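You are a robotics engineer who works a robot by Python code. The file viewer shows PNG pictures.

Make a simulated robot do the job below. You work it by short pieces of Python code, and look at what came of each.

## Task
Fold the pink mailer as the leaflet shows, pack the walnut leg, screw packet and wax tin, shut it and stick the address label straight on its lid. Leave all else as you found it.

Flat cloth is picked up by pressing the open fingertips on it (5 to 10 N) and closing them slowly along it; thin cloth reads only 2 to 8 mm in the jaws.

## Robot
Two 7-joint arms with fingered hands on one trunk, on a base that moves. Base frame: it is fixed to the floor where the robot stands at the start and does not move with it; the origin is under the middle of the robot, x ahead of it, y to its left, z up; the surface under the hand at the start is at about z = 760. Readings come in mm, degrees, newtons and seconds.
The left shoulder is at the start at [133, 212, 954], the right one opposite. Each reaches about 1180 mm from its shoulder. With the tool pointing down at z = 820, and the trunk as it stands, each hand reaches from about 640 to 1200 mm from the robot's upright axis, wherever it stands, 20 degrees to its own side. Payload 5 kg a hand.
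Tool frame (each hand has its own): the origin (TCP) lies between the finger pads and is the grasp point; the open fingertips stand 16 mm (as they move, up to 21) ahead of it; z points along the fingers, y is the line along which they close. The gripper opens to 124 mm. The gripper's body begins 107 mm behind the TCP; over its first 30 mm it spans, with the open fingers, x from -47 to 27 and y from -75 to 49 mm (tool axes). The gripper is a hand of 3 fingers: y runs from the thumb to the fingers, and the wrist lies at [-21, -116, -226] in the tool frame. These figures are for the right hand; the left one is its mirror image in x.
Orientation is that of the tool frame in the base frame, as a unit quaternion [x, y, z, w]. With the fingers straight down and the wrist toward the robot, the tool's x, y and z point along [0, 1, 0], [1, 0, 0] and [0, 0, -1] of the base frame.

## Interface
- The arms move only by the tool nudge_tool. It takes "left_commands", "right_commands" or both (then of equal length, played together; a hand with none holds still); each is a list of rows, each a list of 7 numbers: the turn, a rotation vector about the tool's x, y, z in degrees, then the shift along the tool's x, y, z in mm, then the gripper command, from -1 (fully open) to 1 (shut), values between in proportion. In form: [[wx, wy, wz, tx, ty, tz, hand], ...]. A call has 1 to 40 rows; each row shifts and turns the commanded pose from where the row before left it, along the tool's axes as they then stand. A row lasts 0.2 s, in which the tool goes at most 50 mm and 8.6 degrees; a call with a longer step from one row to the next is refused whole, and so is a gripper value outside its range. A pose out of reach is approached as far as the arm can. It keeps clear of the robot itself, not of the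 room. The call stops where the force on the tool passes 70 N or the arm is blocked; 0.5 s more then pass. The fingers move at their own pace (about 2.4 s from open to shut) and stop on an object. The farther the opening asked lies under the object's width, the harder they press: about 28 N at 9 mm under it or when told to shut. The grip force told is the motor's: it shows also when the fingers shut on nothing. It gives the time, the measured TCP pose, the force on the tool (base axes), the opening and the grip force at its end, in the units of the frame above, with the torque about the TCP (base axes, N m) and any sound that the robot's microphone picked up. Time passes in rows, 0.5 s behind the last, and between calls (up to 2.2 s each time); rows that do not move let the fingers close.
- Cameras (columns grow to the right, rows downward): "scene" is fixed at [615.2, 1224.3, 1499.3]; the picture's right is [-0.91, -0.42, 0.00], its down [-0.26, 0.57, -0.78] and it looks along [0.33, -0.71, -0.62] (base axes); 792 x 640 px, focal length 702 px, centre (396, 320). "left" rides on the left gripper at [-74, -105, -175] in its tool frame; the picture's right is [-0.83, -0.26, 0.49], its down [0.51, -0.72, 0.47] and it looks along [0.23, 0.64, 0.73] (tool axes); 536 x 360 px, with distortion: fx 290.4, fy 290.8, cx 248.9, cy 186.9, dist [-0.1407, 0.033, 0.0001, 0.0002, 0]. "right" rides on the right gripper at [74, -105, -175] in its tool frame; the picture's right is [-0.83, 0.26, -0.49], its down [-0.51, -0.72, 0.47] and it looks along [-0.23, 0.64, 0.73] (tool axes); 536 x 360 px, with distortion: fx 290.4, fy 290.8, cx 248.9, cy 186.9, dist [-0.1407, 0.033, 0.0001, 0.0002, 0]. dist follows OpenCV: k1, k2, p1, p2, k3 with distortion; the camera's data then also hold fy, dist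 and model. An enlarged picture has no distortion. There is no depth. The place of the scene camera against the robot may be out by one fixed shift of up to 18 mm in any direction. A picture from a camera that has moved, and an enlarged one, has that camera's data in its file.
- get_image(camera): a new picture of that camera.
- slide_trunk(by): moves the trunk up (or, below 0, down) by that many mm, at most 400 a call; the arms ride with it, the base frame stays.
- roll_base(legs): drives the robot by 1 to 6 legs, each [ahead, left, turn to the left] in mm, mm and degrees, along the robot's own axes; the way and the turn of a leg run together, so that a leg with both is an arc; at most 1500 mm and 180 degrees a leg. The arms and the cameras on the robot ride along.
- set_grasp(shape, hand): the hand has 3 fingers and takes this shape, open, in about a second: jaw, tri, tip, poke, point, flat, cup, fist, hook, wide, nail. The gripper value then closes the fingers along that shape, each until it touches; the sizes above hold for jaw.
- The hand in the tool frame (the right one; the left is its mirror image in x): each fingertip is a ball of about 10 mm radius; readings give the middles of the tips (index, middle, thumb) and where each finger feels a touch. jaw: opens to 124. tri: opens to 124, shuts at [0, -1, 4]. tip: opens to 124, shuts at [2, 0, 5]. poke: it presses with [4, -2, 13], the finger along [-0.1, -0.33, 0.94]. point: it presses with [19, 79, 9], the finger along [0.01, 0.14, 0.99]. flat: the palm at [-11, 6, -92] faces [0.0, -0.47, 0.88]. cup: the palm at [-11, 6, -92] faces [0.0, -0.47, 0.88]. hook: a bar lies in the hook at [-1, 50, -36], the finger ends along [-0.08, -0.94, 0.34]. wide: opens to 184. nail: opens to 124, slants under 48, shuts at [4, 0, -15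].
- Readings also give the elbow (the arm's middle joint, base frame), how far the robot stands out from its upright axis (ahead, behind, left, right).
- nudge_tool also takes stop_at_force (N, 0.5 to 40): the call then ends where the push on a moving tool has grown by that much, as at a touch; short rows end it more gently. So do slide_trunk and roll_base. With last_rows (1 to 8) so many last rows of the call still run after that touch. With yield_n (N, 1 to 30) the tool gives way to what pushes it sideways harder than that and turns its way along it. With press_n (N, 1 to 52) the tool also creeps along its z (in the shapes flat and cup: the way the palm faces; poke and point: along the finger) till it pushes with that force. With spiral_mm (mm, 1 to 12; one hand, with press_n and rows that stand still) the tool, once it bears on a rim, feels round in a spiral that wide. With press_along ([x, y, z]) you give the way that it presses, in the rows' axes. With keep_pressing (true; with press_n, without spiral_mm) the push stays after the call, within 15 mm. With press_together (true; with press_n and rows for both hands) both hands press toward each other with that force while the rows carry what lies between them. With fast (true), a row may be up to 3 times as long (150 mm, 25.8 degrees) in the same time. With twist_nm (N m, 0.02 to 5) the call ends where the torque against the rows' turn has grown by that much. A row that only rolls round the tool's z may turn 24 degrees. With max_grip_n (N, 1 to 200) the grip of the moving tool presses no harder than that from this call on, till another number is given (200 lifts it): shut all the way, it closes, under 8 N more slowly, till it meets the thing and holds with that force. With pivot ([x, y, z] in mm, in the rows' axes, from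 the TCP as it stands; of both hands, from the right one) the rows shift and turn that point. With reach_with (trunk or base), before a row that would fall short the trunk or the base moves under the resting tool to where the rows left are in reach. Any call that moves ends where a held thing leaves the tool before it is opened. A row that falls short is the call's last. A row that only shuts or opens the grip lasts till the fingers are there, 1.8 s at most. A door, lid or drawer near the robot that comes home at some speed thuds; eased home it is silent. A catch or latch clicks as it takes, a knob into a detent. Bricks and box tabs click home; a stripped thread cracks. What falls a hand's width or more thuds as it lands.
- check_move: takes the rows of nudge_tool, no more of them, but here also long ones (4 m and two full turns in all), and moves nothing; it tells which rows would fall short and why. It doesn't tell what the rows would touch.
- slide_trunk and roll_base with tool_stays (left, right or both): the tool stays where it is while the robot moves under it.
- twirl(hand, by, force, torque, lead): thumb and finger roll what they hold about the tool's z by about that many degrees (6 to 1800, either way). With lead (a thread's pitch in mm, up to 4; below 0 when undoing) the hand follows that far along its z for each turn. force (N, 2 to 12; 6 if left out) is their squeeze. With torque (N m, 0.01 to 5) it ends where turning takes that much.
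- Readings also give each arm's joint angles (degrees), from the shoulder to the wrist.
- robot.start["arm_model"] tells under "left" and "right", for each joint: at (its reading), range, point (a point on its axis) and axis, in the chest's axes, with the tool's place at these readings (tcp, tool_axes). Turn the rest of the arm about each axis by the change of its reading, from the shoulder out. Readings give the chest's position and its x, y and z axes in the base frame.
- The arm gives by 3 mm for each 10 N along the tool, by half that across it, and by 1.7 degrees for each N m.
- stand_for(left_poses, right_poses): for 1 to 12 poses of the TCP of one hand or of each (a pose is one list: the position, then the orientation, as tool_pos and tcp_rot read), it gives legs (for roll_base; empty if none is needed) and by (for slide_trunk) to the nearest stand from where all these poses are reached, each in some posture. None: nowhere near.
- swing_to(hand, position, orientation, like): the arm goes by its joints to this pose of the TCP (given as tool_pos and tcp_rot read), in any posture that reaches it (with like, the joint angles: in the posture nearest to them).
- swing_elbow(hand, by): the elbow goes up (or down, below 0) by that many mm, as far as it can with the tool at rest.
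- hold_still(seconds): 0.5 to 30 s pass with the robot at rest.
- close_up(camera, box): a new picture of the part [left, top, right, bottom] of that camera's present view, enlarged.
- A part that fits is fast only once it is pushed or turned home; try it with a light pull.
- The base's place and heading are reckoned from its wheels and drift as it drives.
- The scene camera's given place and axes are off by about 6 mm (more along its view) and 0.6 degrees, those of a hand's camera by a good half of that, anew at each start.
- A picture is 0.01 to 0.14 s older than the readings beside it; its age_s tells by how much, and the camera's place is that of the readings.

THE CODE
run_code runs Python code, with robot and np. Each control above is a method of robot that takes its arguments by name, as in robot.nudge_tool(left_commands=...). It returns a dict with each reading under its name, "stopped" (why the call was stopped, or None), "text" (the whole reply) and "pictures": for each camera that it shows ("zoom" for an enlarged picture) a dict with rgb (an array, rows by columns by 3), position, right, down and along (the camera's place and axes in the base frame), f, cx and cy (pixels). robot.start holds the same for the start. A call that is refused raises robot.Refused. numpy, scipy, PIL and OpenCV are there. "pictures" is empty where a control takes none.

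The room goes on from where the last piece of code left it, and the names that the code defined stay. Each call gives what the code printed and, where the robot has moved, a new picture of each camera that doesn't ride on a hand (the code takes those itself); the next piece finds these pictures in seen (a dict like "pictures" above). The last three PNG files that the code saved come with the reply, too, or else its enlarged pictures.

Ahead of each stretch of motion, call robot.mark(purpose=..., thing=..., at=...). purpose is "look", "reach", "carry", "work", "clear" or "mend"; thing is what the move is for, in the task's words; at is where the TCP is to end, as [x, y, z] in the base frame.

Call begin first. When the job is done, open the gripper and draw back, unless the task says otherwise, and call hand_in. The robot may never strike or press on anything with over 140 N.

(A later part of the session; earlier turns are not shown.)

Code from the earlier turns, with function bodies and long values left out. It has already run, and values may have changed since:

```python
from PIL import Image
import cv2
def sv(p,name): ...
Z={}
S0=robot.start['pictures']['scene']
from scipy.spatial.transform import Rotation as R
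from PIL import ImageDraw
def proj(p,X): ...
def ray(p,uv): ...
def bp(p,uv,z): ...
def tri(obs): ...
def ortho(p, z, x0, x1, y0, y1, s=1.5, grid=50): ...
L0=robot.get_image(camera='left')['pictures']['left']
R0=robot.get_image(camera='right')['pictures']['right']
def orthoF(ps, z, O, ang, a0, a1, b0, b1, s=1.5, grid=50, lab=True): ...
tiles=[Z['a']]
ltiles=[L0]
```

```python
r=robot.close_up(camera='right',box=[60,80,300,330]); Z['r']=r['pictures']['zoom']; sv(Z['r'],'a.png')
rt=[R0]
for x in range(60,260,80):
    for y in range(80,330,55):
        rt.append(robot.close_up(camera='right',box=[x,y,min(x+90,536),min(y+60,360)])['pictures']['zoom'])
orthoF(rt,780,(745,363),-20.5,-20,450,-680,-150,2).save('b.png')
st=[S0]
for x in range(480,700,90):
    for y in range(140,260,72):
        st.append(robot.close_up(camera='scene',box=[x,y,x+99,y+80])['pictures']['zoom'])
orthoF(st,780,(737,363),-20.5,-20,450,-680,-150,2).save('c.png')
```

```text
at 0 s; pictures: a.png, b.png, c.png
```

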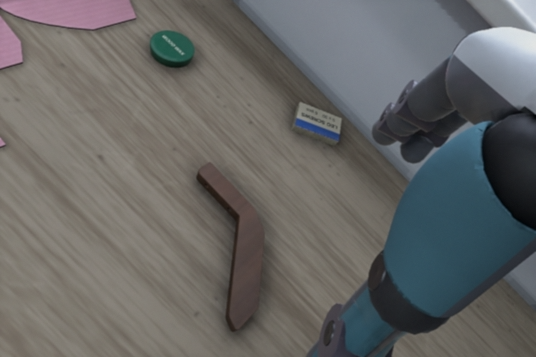

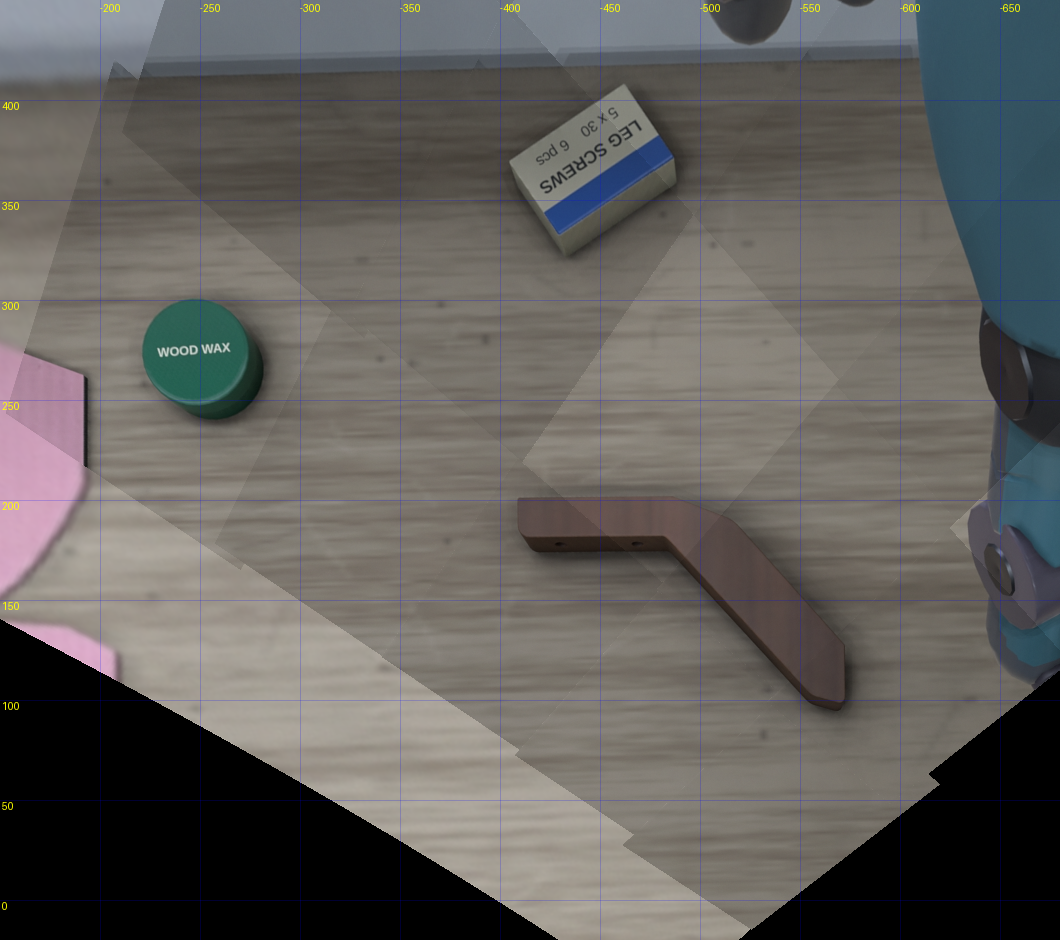

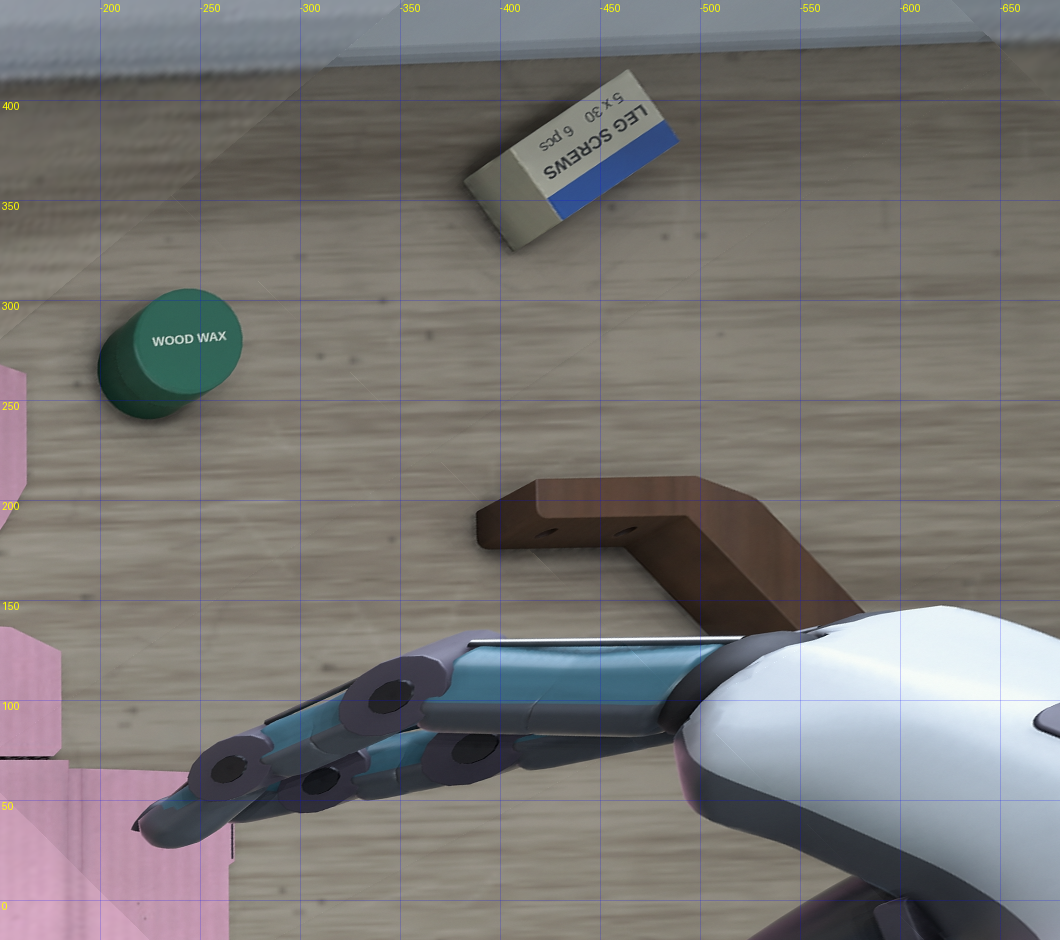

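```python
Zs=robot.close_up(camera='scene',box=[330,0,660,266])['pictures']['zoom']; sv(Zs,'a.png')
Zr=robot.close_up(camera='right',box=[200,0,480,188])['pictures']['zoom']; Image.fromarray(Zr['rgb']).resize((1072,720),Image.BICUBIC).save('b.png')
Zl=robot.close_up(camera='left',box=[0,0,280,188])['pictures']['zoom']; Image.fromarray(Zl['rgb']).resize((1072,720),Image.BICUBIC).save('c.png')
```

```text
at 0 s; pictures: a.png, b.png, c.png
```

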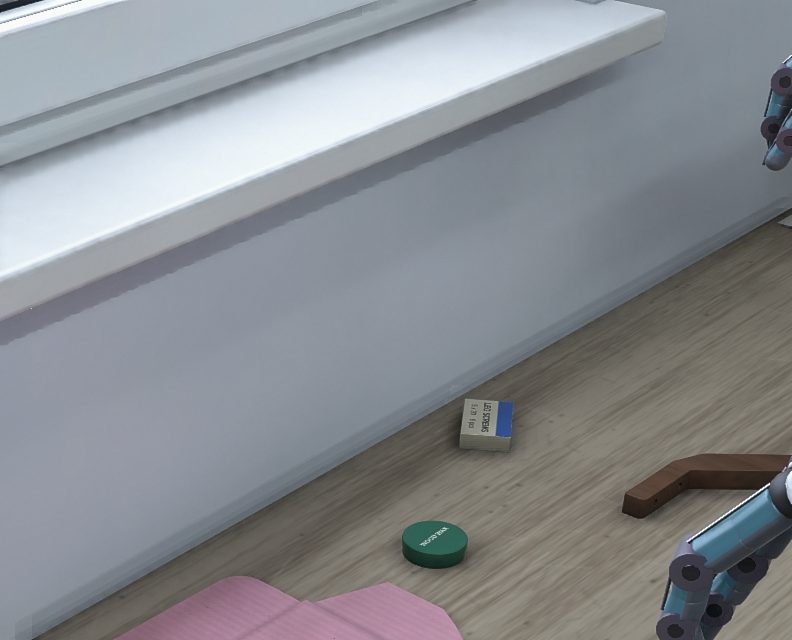

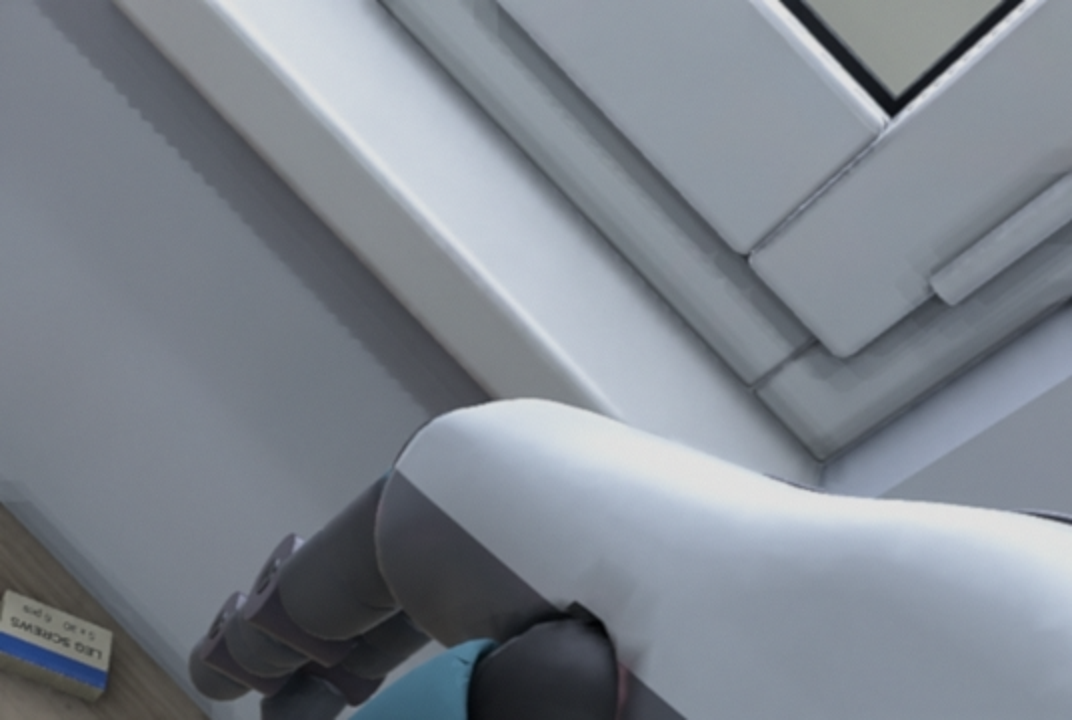

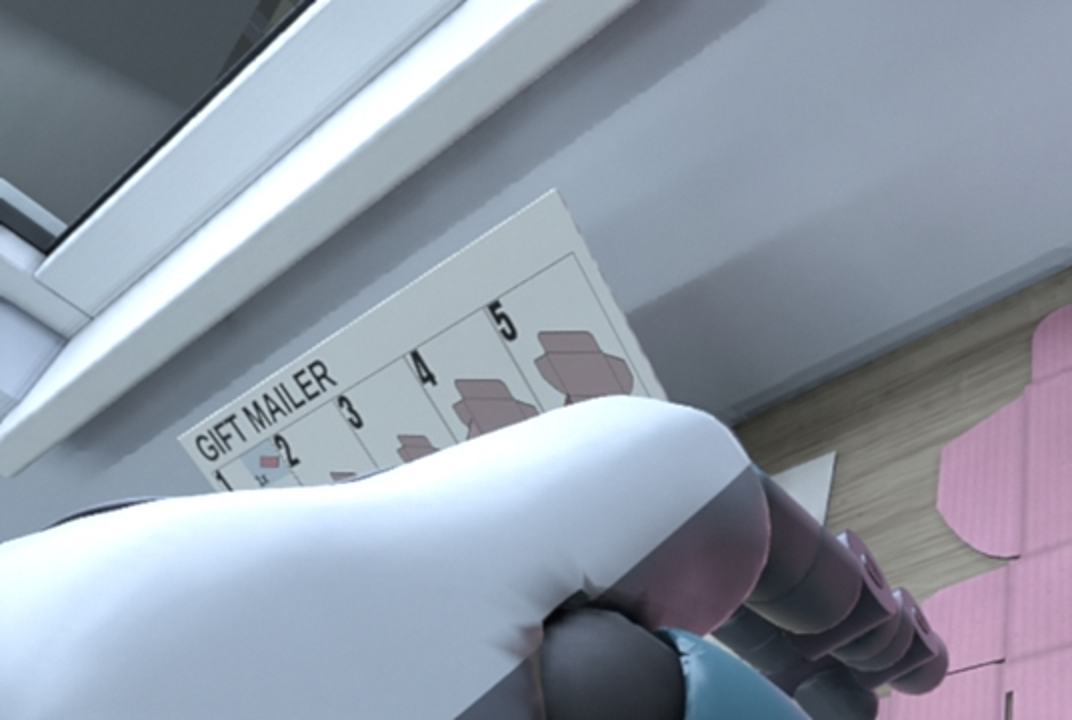

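```python
def plane(p,u1,u2):
    n=np.cross(ray(p,u1),ray(p,u2)); n/=np.linalg.norm(n); return n,n@p['position']
ANG=-20.5; O=np.array([743.,363.,0])
def MF(ang=None):
    a=np.radians(ANG if ang is None else ang); return np.array([[np.cos(a),-np.sin(a),0],[np.sin(a),np.cos(a),0],[0,0,1]])
def toM(X): return (np.asarray(X,float)-O)@MF()
def toW(m): return O+np.asarray(m,float)@MF().T
n1,d1=plane(Zs,(0,320),(660,42))
for uv in [(118/2,0),(490/2,397/2)]:
    d=ray(Zr,uv); o=Zr['position']; t=(d1-n1@o)/(n1@d); print('sill lower edge',toM(o+t*d))
for uv in [(640/2,0),(20/2,470/2)]:
    d=ray(Zl,uv); o=Zl['position']; t=(d1-n1@o)/(n1@d); print('sill lower edge L',toM(o+t*d))
print('wall',toM(bp(Zs,(40,635),760)),toM(bp(Zs,(780,215),760)))
X,e=tri([(S0,(287,210)),(Zl,(554/2,188/2))]); print('leaflet top right',toM(X),e)
print('leaflet bottom',toM(bp(S0,(368,403),760)),toM(bp(S0,(100,588),760)))
print('printer base',toM(bp(Z['b'],(155,460),760)),toM(bp(Z['b'],(428,595),760)))
# arm model
AM=robot.start['arm_model']
def fk_chest(h,q):
    m=AM[h]; Rm=np.eye(3); t=np.zeros(3); pts=[];axs=[]
    for i in range(7):
        p=Rm@np.array(m['point'][i])+t; ax=Rm@np.array(m['axis'][i]); ax/=np.linalg.norm(ax)
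        pts.append(p);axs.append(ax)
        Q=R.from_rotvec(ax*np.radians(q[i]-m['at'][i])).as_matrix()
        Rm=Q@Rm; t=Q@(t-p)+p
    return Rm@np.array(m['tcp'])+t, Rm@np.array(m['tool_axes']).T, np.array(pts),np.array(axs)
def fk(h,q,chest):
    cp,cR=chest; p,Rm,pts,axs=fk_chest(h,q)
    return cp+cR@p, cR@Rm, cp+pts@cR.T, axs@cR.T
def chest_of(r): return np.array(r['chest position'],float), np.array(r['chest axes'],float).T
ch=chest_of(robot.start)
for h in ['left','right']:
    p,Rm,pts,axs=fk(h,robot.start[h+'_joint angles'],ch); print(p,Rm.round(2),pts.round(0))
```

```text
sill lower edge [ 383.94075184 -309.47887659 1056.64201376]
sill lower edge [ 425.40046274 -522.8579441  1038.36484545]
sill lower edge L [ 356.34919517  197.72531354 1058.38839471]
sill lower edge L [ 305.77704093  875.3509804  1068.77808333]
wall [418.10867024  61.25508205 760.        ] [  463.91362704 -1153.90143198   760.        ]
leaflet top right [ 282.78712863  275.11079725 1023.45524102] [5.516723602817166, 5.516723602817266]
leaflet bottom [125.7042557  278.62641106 760.        ] [125.03763347 696.40564892 760.        ]
printer base [ 55.12066971 592.26016967 760.        ] [-45.16964565 557.59706592 760.        ]
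[597.27279998 429.75565653 996.26511692] [[ 0.  1.  0.]
 [ 1. -0.  0.]
 [ 0.  0. -1.]] [[ 133.  127.  954.]
 [ 133.  211.  954.]
 [ 163.  350.  933.]
 [ 257.  673.  911.]
 [ 342.  621. 1017.]
 [ 481.  451. 1222.]
 [ 515.  451. 1178.]]
[ 661.14720509 -210.95013223 1040.12203915] [[-0.  1.  0.]
 [ 1.  0.  0.]
 [ 0.  0. -1.]] [[ 133. -129.  954.]
 [ 133. -212.  954.]
 [ 227. -321.  953.]
 [ 464. -560.  978.]
 [ 510. -465. 1079.]
 [ 545. -232. 1265.]
 [ 578. -232. 1221.]]
at 0 s; pictures: none, as the robot has not moved
```

```python
Zh=robot.close_up(camera='scene',box=[590,140,792,310])['pictures']['zoom']; sv(Zh,'a.png')
Zt=robot.close_up(camera='scene',box=[680,215,792,310])['pictures']['zoom']; sv(Zt,'b.png')
# side view of left hand rectified into the tool's y-z plane
def orthoP(p,Oo,ex,ey,x0,x1,y0,y1,s=3,grid=20):
    H=int((y1-y0)*s);W=int((x1-x0)*s)
    xs=x0+(np.arange(W)+.5)/s; ys=y0+(np.arange(H)+.5)/s
    X=np.asarray(Oo)+xs[None,:,None]*np.asarray(ex)+ys[:,None,None]*np.asarray(ey)
    uv=proj(p,X).astype(np.float32)
    I=Image.fromarray(cv2.remap(p['rgb'],uv[...,0]-.5,uv[...,1]-.5,cv2.INTER_CUBIC)); D=ImageDraw.Draw(I,'RGBA')
    for x in range(int(np.ceil(x0/grid))*grid,int(x1),grid):
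        D.line([((x-x0)*s,0),((x-x0)*s,H)],fill=(0,0,255,50)); D.text(((x-x0)*s,2),str(x),fill=(255,255,0))
    for y in range(int(np.ceil(y0/grid))*grid,int(y1),grid):
        D.line([(0,(y-y0)*s),(W,(y-y0)*s)],fill=(0,0,255,50)); D.text((2,(y-y0)*s),str(y),fill=(255,255,0))
    return I
def pose(r,h): return np.array(r[h+'_tool_pos'],float), R.from_quat(r[h+'_tcp_rot']).as_matrix()
p,Rm=pose(robot.start,'left')
orthoP(Zh,p+Rm[:,0]*5,Rm[:,1],Rm[:,2],-140,110,-220,40,3.5).save('c.png')
```

```text
at 0 s; pictures: a.png, b.png, c.png
```

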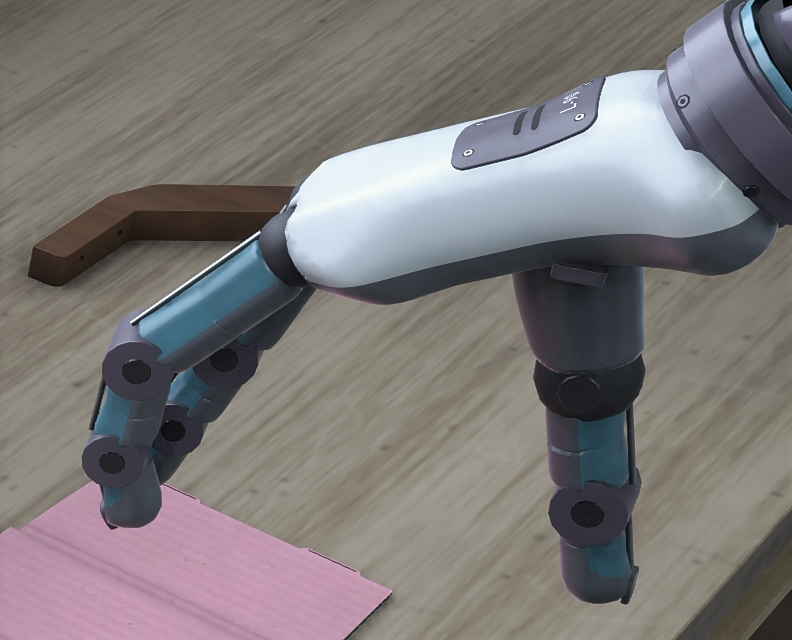

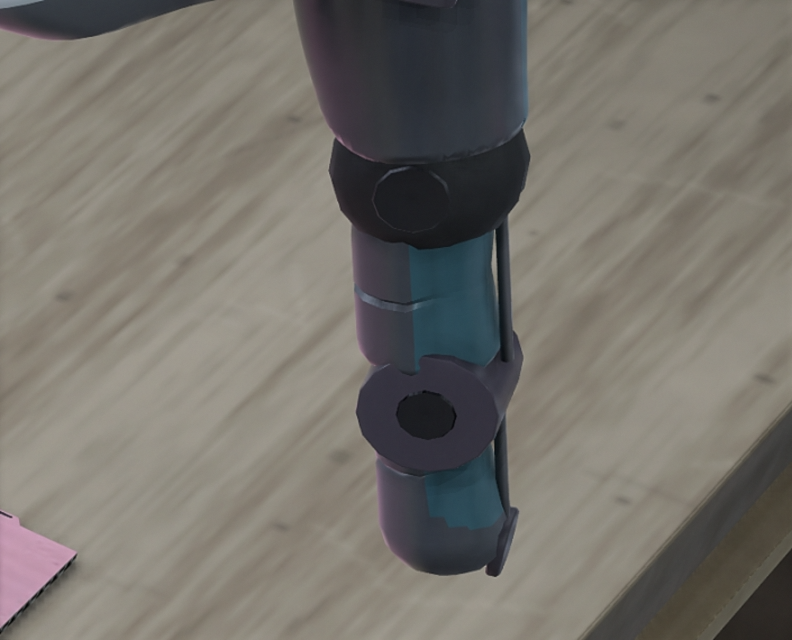

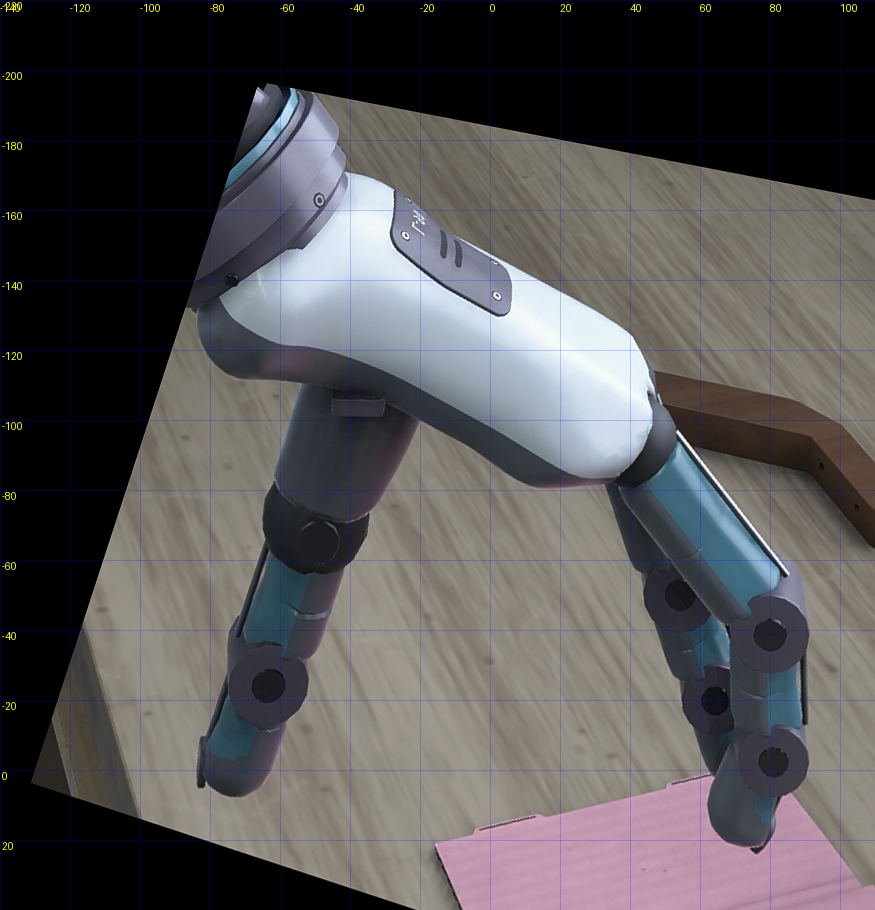

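```python
from scipy.optimize import least_squares
def ori(yaw=0,tilt=0,roll=0):
    # M frame. yaw: heading of tool y (0=+a, +90=+b); tilt: fingers swing toward +y(tool) ; roll: fingers swing toward left of heading
    B=np.array([[0,1,0],[1,0,0],[0,0,-1.]])
    return R.from_euler('z',yaw,degrees=True).as_matrix()@R.from_euler('x',roll,degrees=True).as_matrix()@R.from_euler('y',-tilt,degrees=True).as_matrix()@B
def ik(h,P,Rt,chest,q0=None,n=8,seed=0):
    rg=np.array(AM[h]['range']); mid=rg.mean(1); half=(rg[:,1]-rg[:,0])/2
    rs=np.random.RandomState(seed); best=[]
    def f(q):
        p,Rm,pts,_=fk(h,q,chest)
        return np.r_[(p-P),R.from_matrix(Rm@Rt.T).as_rotvec()*300,0.6*((q-mid)/half)**3]
    for i in range(n):
        qs=np.clip(q0,rg[:,0]+1,rg[:,1]-1) if (q0 is not None and i==0) else mid+half*rs.uniform(-.7,.7,7)
        s=least_squares(f,qs,bounds=(rg[:,0],rg[:,1]),max_nfev=60)
        e=np.linalg.norm(s.fun[:6]); marg=np.min(half-np.abs(s.x-mid))
        if e<2: best.append((marg,s.x))
    best.sort(key=lambda t:-t[0]); return best
def chestM(A,x,z,pitch,b=0):
    return np.array([-A+x,b,z]), R.from_euler('y',pitch,degrees=True).as_matrix()
tests={'hold':((0,90,775),ori(-45,25)),'front':((-153,0,775),ori(0,20)),'back':((160,170,775),ori(0,-15)),'sidescoop':((0,286,775),ori(-90,25)),'sidepinch':((0,120,800),ori(-90,0)),'ears':((0,170,800),ori(0,0)),'packet':((371,446,775),ori(-34,0)),'lid':((100,0,1050),ori(0,30))}
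import time
for name,c in {'now,A=700':chestM(700,114,968,43),'+250,A=620':chestM(620,70,1218,22),'+250,A=700':chestM(700,70,1218,22)}.items():
    print(name)
    for k,(P,Rt) in tests.items():
        b=ik('left',np.array(P,float),Rt,c,robot.start['left_joint angles'],n=3)
        print('  ',k,[(round(m),q.round().astype(int).tolist()) for m,q in b[:2]])
```

```text
now,A=700
   hold [(13, [-18, 119, 53, 131, 36, -21, 65]), (13, [89, 56, -41, 131, 59, -52, 21])]
   front []
   back [(23, [123, 40, -67, 94, 66, -92, 48]), (14, [113, 36, -52, 94, 58, -101, 43])]
   sidescoop [(45, [110, 70, -63, 99, -40, 70, 108]), (33, [84, 59, -26, 99, 124, -82, -60])]
   sidepinch [(36, [117, 50, -61, 108, 106, -79, -33]), (27, [123, 52, -68, 108, -71, 75, 145])]
   ears [(15, [126, 56, -71, 129, 60, -90, 69]), (15, [115, 54, -59, 129, 57, -96, 65])]
   packet [(21, [127, 28, -42, 23, 72, -75, -47]), (21, [126, 26, -27, 23, 58, -78, -48])]
   lid [(18, [142, 32, -69, 116, 41, -97, 72]), (1, [-12, 146, 80, 116, 54, -79, 88])]
+250,A=620
   hold [(20, [70, 62, -81, 124, 11, -24, 53]), (20, [47, 57, -54, 124, 31, -29, 25])]
   front [(3, [33, 30, -66, 141, -31, -94, 63]), (3, [27, 28, -61, 141, -33, -91, 58])]
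   back [(40, [84, 43, -74, 97, 52, -75, 54]), (25, [64, 33, -43, 97, 37, -90, 39])]
   sidescoop [(50, [67, 67, -67, 94, -41, 59, 86]), (50, [55, 64, -50, 94, -48, 64, 91])]
   sidepinch [(33, [84, 54, -78, 111, -85, 56, 137]), (33, [65, 49, -54, 111, -93, 70, 137])]
   ears [(14, [76, 57, -76, 130, 29, -77, 75]), (14, [70, 56, -69, 130, 28, -79, 71])]
   packet [(31, [84, 31, -39, 33, 75, -62, -50]), (31, [92, 36, -70, 33, 102, -53, -49])]
   lid [(15, [104, 36, -85, 129, 18, -94, 87]), (15, [101, 36, -82, 129, 17, -95, 85])]
+250,A=700
   hold [(30, [87, 57, -96, 114, 11, -18, 61]), (30, [56, 53, -57, 114, 42, -27, 15])]
   front [(10, [40, 30, -62, 134, -22, -91, 64]), (10, [32, 26, -54, 134, -25, -88, 56])]
   back [(40, [84, 35, -68, 82, 52, -75, 44]), (32, [74, 30, -51, 82, 42, -83, 36])]
   sidescoop [(50, [75, 59, -71, 81, -40, 65, 85]), (45, [64, 56, -53, 81, -51, 70, 91])]
   sidepinch [(42, [87, 48, -78, 98, -80, 59, 130]), (41, [70, 42, -53, 98, 88, -74, -49])]
   ears [(25, [68, 50, -62, 119, 31, -78, 62]), (25, [55, 43, -44, 119, 26, -84, 51])]
   packet []
   lid [(26, [100, 34, -79, 118, 17, -87, 80]), (26, [100, 34, -79, 118, 17, -87, 79])]
at 0 s; pictures: none, as the robot has not moved
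```

```python
def show(r,hs=('left','right')):
    print('t',r.get('time'),'stopped:',r['stopped'])
    for h in hs:
        if h+'_tool_pos' not in r: continue
        p,Rm=pose(r,h); RM=MF().T@Rm
        print(h,'M',toM(p).round(1),'y',RM[:,1].round(2),'z',RM[:,2].round(2),'F',(np.array(r[h+'_ft_force'])@MF()).round(1),'w',r[h+'_gripper_width'],'gf',r[h+'_grip_force'],'q',np.round(r[h+'_joint angles']).astype(int).tolist())
    for l in r['text'].split('\n'):
        k=l.split(':')[0]
        if not any(k.endswith(s) for s in ['tool_pos','tcp_rot','ft_force','ft_torque','gripper_width','grip_force','_shape','fingertips','joint angles','_elbow','time','stands out','chest position','chest axes','heading','up)']): print('  |',l)
robot.mark(purpose='reach',thing='pink mailer',at=[745,363,800])
last=robot.slide_trunk(by=220,tool_stays='both'); show(last); print(last['text'])
```

```text
t 4.8 stopped: None
left M [-160.2   12.4  995.7] y [0.94 0.35 0.  ] z [ 0.  0. -1.] F [0.  0.4 0.1] w 123.7 gf 0.1 q [40, 74, 8, 128, 66, -83, 35]
right M [ 124.5 -566.3 1039.2] y [ 0.94  0.35 -0.  ] z [-0.  0. -1.] F [ 0.2 -0.2 -0.7] w 123.6 gf 0.1 q [104, 58, -56, 128, -120, 94, -120]
time: 4.8
left_tool_pos: [597.3, 430.7, 995.7]
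left_tcp_rot: [0.707, 0.707, 0.001, 0.001]
left_ft_force: [0.2, 0.4, 0.1]
left_ft_torque: [0.01, -0.02, -0.02]
left_gripper_width: 123.7
left_grip_force: 0.1
left_shape: jaw
left_fingertips: [[-9.2, 71.3, 4.2], [15.2, 71.3, 5.1], [-0.1, -72.0, 1.6]]
left_joint angles: [39.9, 73.7, 8.3, 128.3, 65.5, -82.8, 34.6]
left_elbow: [135.8, 673.0, 1050.5]
right_tool_pos: [661.3, -211.0, 1039.2]
right_tcp_rot: [0.707, 0.708, 0.0, -0.001]
right_ft_force: [0.1, -0.2, -0.7]
right_ft_torque: [-0.06, 0.02, -0.02]
right_gripper_width: 123.6
right_grip_force: 0.1
right_shape: jaw
right_fingertips: [[9.0, 70.6, 3.7], [-17.0, 72.1, 5.5], [-0.1, -71.9, 1.8]]
right_joint angles: [103.6, 57.6, -55.6, 127.8, -120.0, 94.2, -119.7]
right_elbow: [360.2, -600.6, 1107.2]
trunk travel left (down, up): [-370.0, 193.0]
robot x, y, heading: [4.8, 2.4, 0.0]
stands out: [757.0, 280.0, 764.0, 689.0]
chest position: [66.7, -0.1, 1182.7]
chest axes: [[0.8511, 0.0, -0.525], [0.0, 1.0, 0.0], [0.525, 0.0, 0.8511]]
at 5 s; pictures: scene
```

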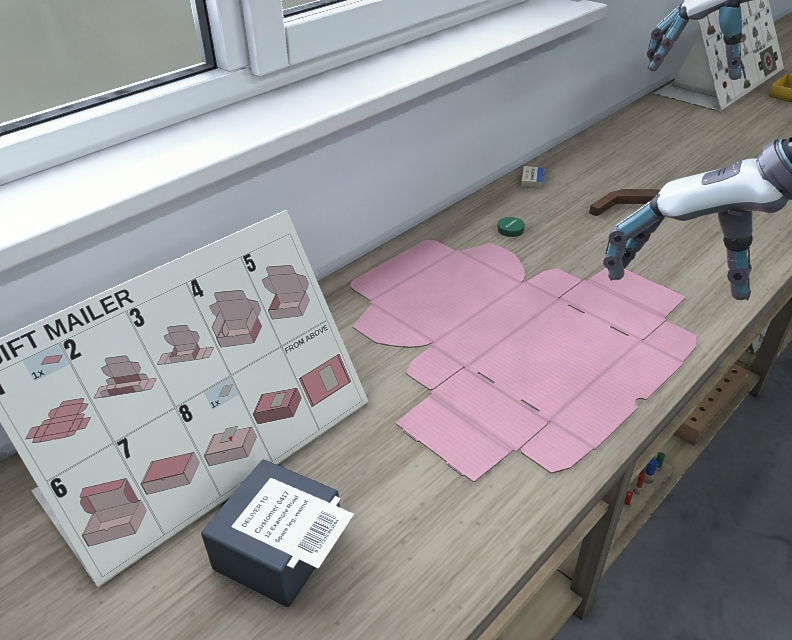

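```python
def mir(P,Rt):
    S=np.diag([1,-1,1.]); return S@np.array(P,float), S@Rt@np.diag([-1,1,1.])
tests={'hold':((10,95,775),ori(-80,30)),'front':((-140,50,775),ori(0,15)),'frontlow':((-250,50,760),ori(0,60)),'backhook':((280,150,775),ori(0,0,-15)),'backtop':((0,150,980),ori(0,0,-15)),'sidescoop':((0,286,775),ori(-90,15)),'sidepinch':((0,120,800),ori(-90,0)),'ears':((0,170,800),ori(0,0)),'lid':((100,0,1050),ori(0,30))}
for A in (720,780):
    c=chestM(A,62,1183,31.7); print(A)
    for k,(P,Rt) in tests.items():
        P2,R2=mir(P,Rt)
        b=ik('right',P2,R2,c,last['right_joint angles'],n=7)
        o={}
        for m,q in b: o.setdefault(q[5]>0,(round(m),q.round().astype(int).tolist()))
        print('  ',k,o)
```

```text
720
   hold {np.True_: (52, [82, 49, -64, 92, -53, 44, 107]), np.False_: (52, [69, 43, -44, 92, 112, -54, -66])}
   front {np.False_: (8, [35, 14, -31, 136, -15, -87, 31]), np.True_: (0, [127, 32, -130, 136, -164, 86, -57])}
   frontlow {np.True_: (13, [-12, -10, -16, 131, 16, 9, -34]), np.False_: (13, [-4, 11, -28, 131, -103, -28, 93])}
   backhook {np.False_: (53, [100, 30, -73, 62, 61, -48, 39]), np.True_: (36, [110, 31, -93, 62, -107, 39, -136])}
   backtop {np.True_: (24, [107, 57, -69, 120, -120, 72, -112]), np.False_: (24, [91, 51, -49, 120, 56, -82, 62])}
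   sidescoop {np.True_: (49, [92, 58, -72, 83, -52, 66, 98]), np.False_: (39, [75, 52, -45, 83, 113, -76, -76])}
   sidepinch {np.False_: (46, [92, 44, -66, 94, 97, -69, -50]), np.True_: (43, [103, 47, -82, 94, -75, 60, 129])}
   ears {np.False_: (27, [75, 46, -51, 117, 33, -83, 55]), np.True_: (25, [108, 53, -92, 117, -139, 69, -106])}
   lid {np.False_: (27, [100, 29, -63, 114, 14, -88, 65]), np.True_: (12, [130, 34, -98, 114, -152, 78, -88])}
780
   hold {np.True_: (63, [88, 44, -69, 81, -47, 47, 102]), np.False_: (53, [74, 37, -43, 81, 111, -60, -69])}
   front {np.False_: (15, [44, 18, -34, 129, -9, -87, 38]), np.True_: (0, [29, -22, -8, 129, 160, 74, 172])}
   frontlow {np.True_: (16, [-3, -7, -16, 128, 67, 8, -83]), np.False_: (16, [1, 4, -23, 128, -96, -20, 85])}
   backhook {np.False_: (40, [107, 21, -82, 42, 77, -42, 27]), np.True_: (19, [109, 21, -89, 42, -98, 40, -153])}
   backtop {np.True_: (34, [107, 52, -69, 110, -119, 70, -117]), np.False_: (34, [93, 46, -50, 110, 55, -80, 56])}
   sidescoop {np.True_: (45, [96, 51, -74, 71, -51, 70, 94]), np.False_: (35, [82, 46, -46, 71, 112, -80, -79])}
   sidepinch {np.True_: (49, [105, 41, -82, 83, -71, 63, 123]), np.False_: (42, [93, 38, -63, 83, 97, -73, -55])}
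   ears {np.False_: (34, [78, 42, -51, 107, 33, -81, 50]), np.True_: (28, [110, 49, -93, 107, -136, 65, -110])}
   lid {np.False_: (34, [104, 28, -66, 105, 16, -81, 65]), np.True_: (12, [130, 31, -98, 105, -152, 72, -92])}
at 5 s; pictures: none, as the robot has not moved
```

```python
def leg_to(r,Wxy,head):
    x,y,hd=r['robot x, y, heading']; th=np.radians(head-hd); c,s=np.cos(np.radians(hd)),np.sin(np.radians(hd))
    d=np.array([[c,s],[-s,c]])@(np.asarray(Wxy[:2])-[x,y])
    if abs(th)>1e-4:
        V=np.array([[np.sin(th),-(1-np.cos(th))],[1-np.cos(th),np.sin(th)]])/th; d=np.linalg.solve(V,d)
    return [float(d[0]),float(d[1]),float(head-hd)]
lg=leg_to(last,toW([-740,0,0]),ANG); print(lg)
robot.mark(purpose='reach',thing='pink mailer',at=[745,363,800])
last=robot.roll_base(legs=[lg]); show(last); print(last['robot x, y, heading'],toM([*last['robot x, y, heading'][:2],0]))
def cam(c,name=None):
    p=robot.get_image(camera=c)['pictures'][c]
    if name: Image.fromarray(p['rgb']).resize((p['rgb'].shape[1]*3//2,p['rgb'].shape[0]*3//2),Image.BICUBIC).save(name)
    return p
L1=cam('left','a.png'); R1=cam('right','b.png')
```

```text
[-66.29074373181021, 621.1893366529567, -20.5]
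t 10.7 stopped: None
left M [-144.6  435.   996.3] y [ 1. -0.  0.] z [ 0.  0. -1.] F [0.2 0.4 0.1] w 123.7 gf 0.1 q [40, 74, 8, 128, 66, -83, 34]
right M [ -83.6 -205.3 1041. ] y [ 1. -0.  0.] z [ 0. -0. -1.] F [-0.4  0.   0.2] w 123.6 gf 0.0 q [104, 58, -56, 128, -120, 94, -120]
[48.6, 632.5, -20.6] [-744.80605746    9.24914946    0.        ]
at 11 s; pictures: scene, a.png, b.png
```

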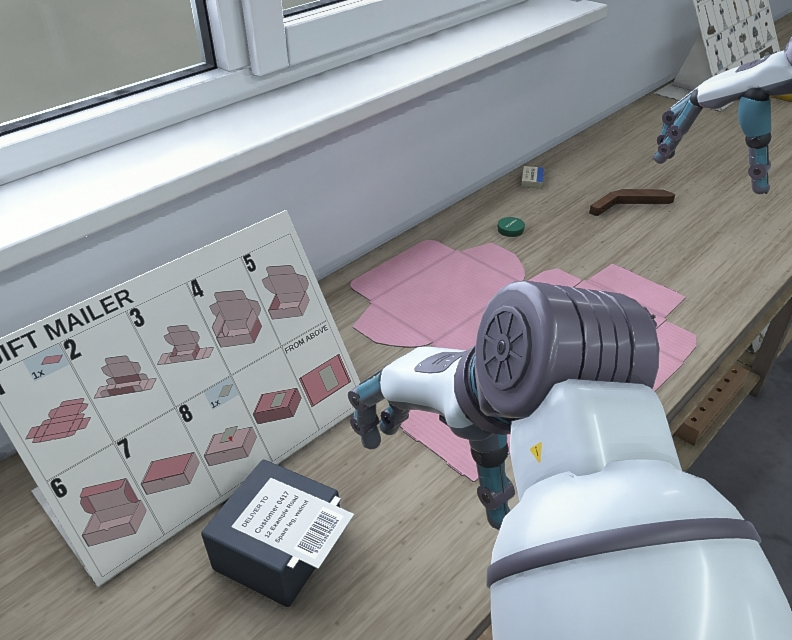

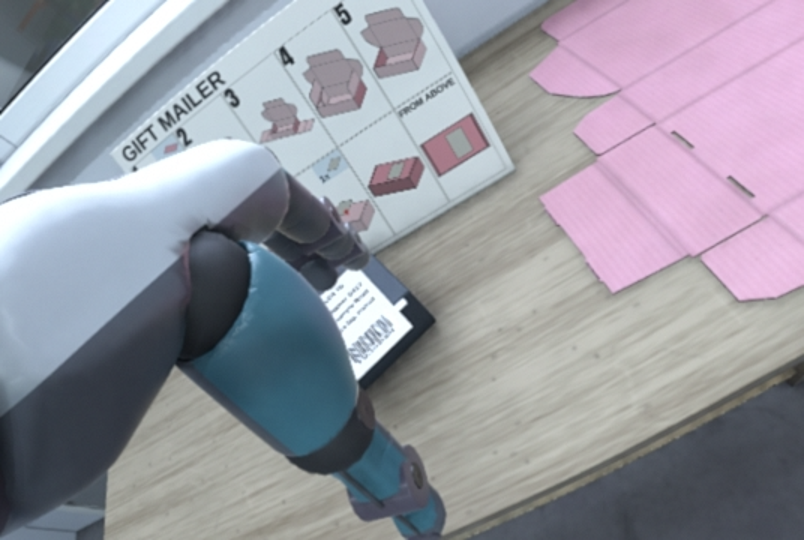

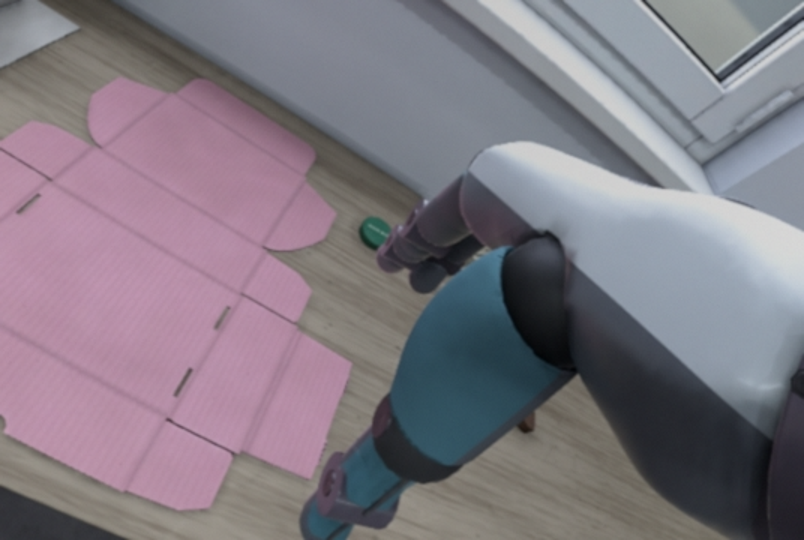

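```python
def tilesof(c,box=None,w=120):
    base=robot.get_image(camera=c)['pictures'][c]; H,W=base['rgb'].shape[:2]; h=w*H//W
    box=box or [0,0,W,H]; out=[base]
    for x in range(box[0],box[2]-10,int(w*.85)):
        for y in range(box[1],box[3]-10,int(h*.85)):
            x0=min(x,W-w);y0=min(y,H-h)
            out.append(robot.close_up(camera=c,box=[x0,y0,x0+w,y0+h])['pictures']['zoom'])
    return out
TL1=tilesof('left',[200,0,536,260]); TR1=tilesof('right',[0,30,280,360])
orthoF(TL1,763,O,ANG,-220,420,-320,320,1.7).save('a.png'); orthoF(TR1,763,O,ANG,-220,420,-320,320,1.7).save('b.png')
```

```text
at 11 s; pictures: a.png, b.png
```

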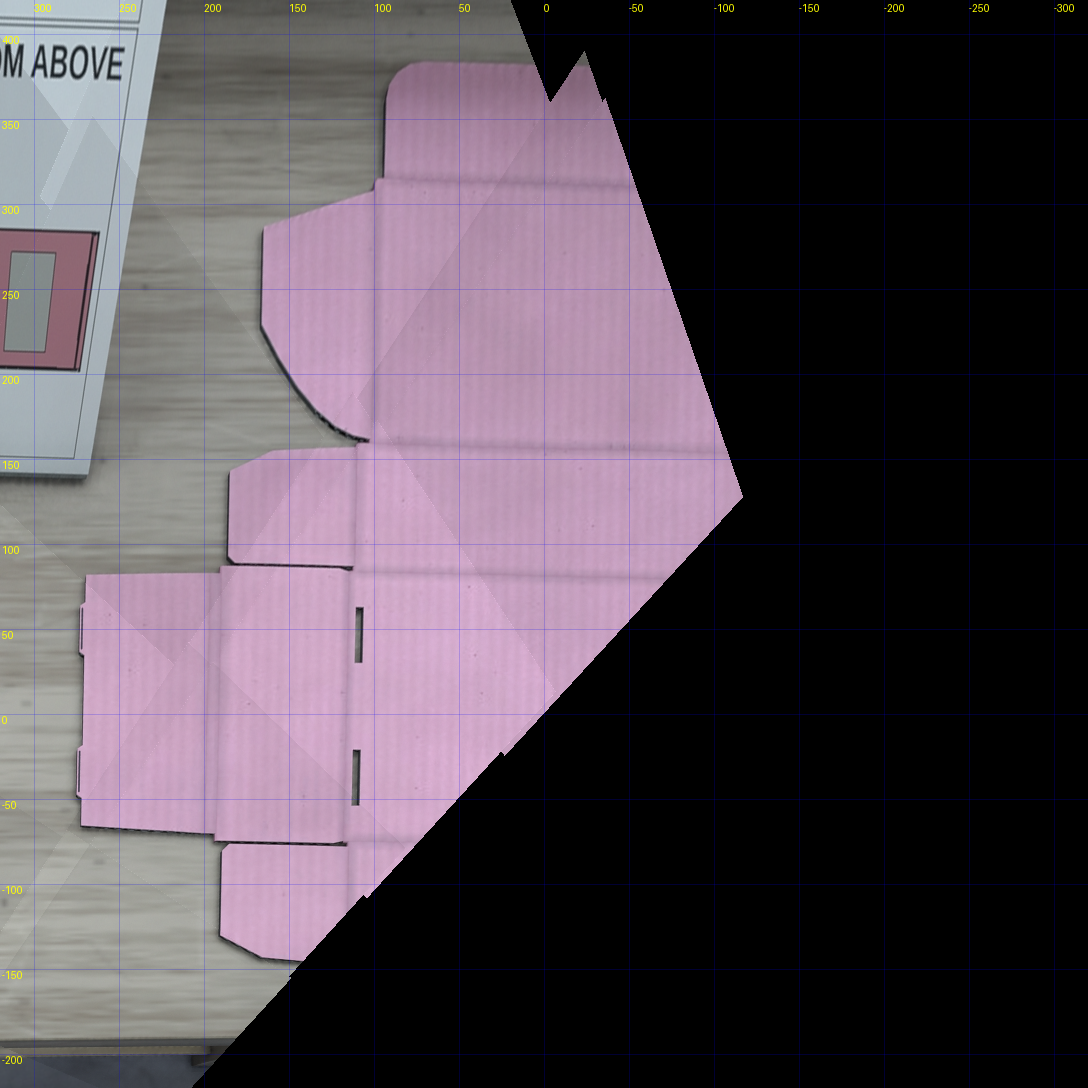

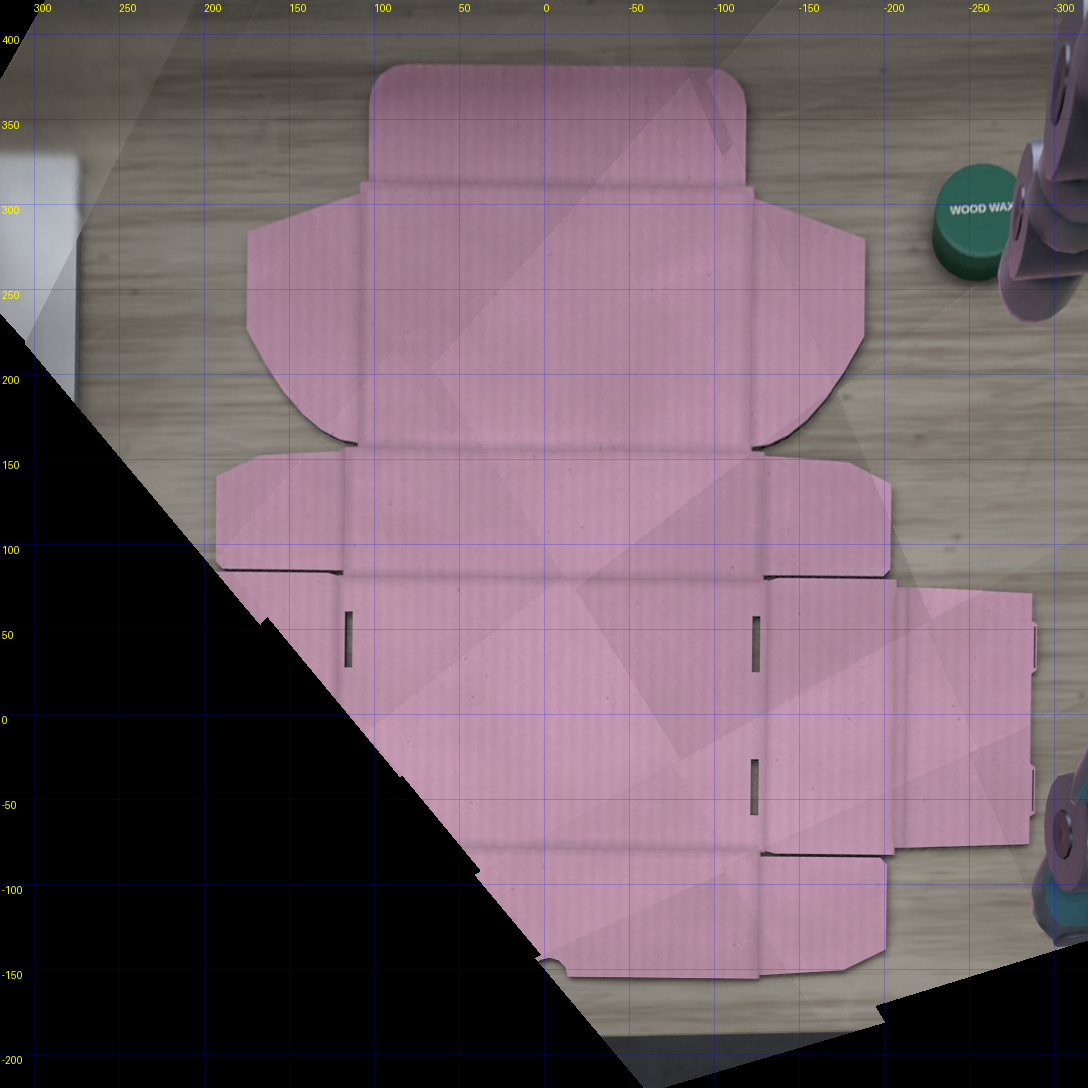

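```python
from scipy.spatial.transform import Slerp
def poseM(h,r=None):
    p,Rm=pose(r or last,h); return toM(p), MF().T@Rm
def gv(w): return float(np.clip(1-2*w/124.,-1,1))
GR={'left':-1.0,'right':-1.0}
def densify(p0,R0,g0,wps,vmax=40,wmax=7.5):
    """wps: (P,R,g[,vmax]) in M. returns dense list of poses"""
    out=[]
    for w in wps:
        P,Rt,g=np.array(w[0],float),w[1],w[2]; v=w[3] if len(w)>3 else vmax
        if Rt is None: Rt=R0
        if g is None: g=g0
        rv=R.from_matrix(R0.T@Rt).as_rotvec()
        n=max(1,int(np.ceil(max(np.linalg.norm(P-p0)/v,np.degrees(np.linalg.norm(rv))/wmax)-1e-6)))
        for i in range(1,n+1):
            t=i/n; out.append((p0+(P-p0)*t,R0@R.from_rotvec(rv*t).as_matrix(),g0+(g-g0)*t))
        p0,R0,g0=P,Rt,g
    return out
def torows(p0,R0,dense):
    rows=[]
    for P,Rt,g in dense:
        rows.append([*np.degrees(R.from_matrix(R0.T@Rt).as_rotvec()).tolist(),*(R0.T@(P-p0)).tolist(),float(g)]); p0,R0=P,Rt
    return rows
def plan(h,wps,start=None,**k):
    p0,R0=start or poseM(h); return torows(p0,R0,densify(p0,R0,GR[h],wps,**k))
def pad(rows,n): return rows+[[0,0,0,0,0,0,rows[-1][6]]]*(n-len(rows))
def run(left=None,right=None,check=False,quiet=False,**kw):
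    global last
    n=max(len(left or []),len(right or [])); a={}
    if left: a['left_commands']=pad(left,n)
    if right: a['right_commands']=pad(right,n)
    if check:
        r=robot.check_move(**a); print(r['text']); return r
    r=robot.nudge_tool(**a,**kw); last={**last,**r}
    if left: GR['left']=left[-1][6]
    if right: GR['right']=right[-1][6]
    if not quiet: show(last,[h for h,x in (('left',left),('right',right)) if x] )
    return r
def mark(purpose,thing,m): robot.mark(purpose=purpose,thing=thing,at=[float(x) for x in toW(m)])
def grasp(h,s):
    global last
    r=robot.set_grasp(shape=s,hand=h); last={**last,**r}; GR[h]=-1.0; print(h,s,r[h+'_fingertips'],r[h+'_gripper_width'])
mark('reach','pink mailer',(10,-95,775))
grasp('right','poke'); grasp('left','nail')
R2=cam('right','b.png')
Zh=robot.close_up(camera='scene',box=[630,40,792,200])['pictures']['zoom']
p,Rm=pose(last,'right')
orthoP(Zh,p,Rm[:,1],Rm[:,2],-140,110,-220,40,3.5).save('c.png')
```

```text
right poke [[2.9, 8.4, 5.6], [-13.4, -3.8, -49.7], [16.2, -0.1, -43.5]] 0.1
left nail [[0.3, 70.5, 2.8], [12.9, -3.9, -51.5], [-0.1, -72.0, 1.6]] 116.0
at 14 s; pictures: scene, b.png, c.png
```

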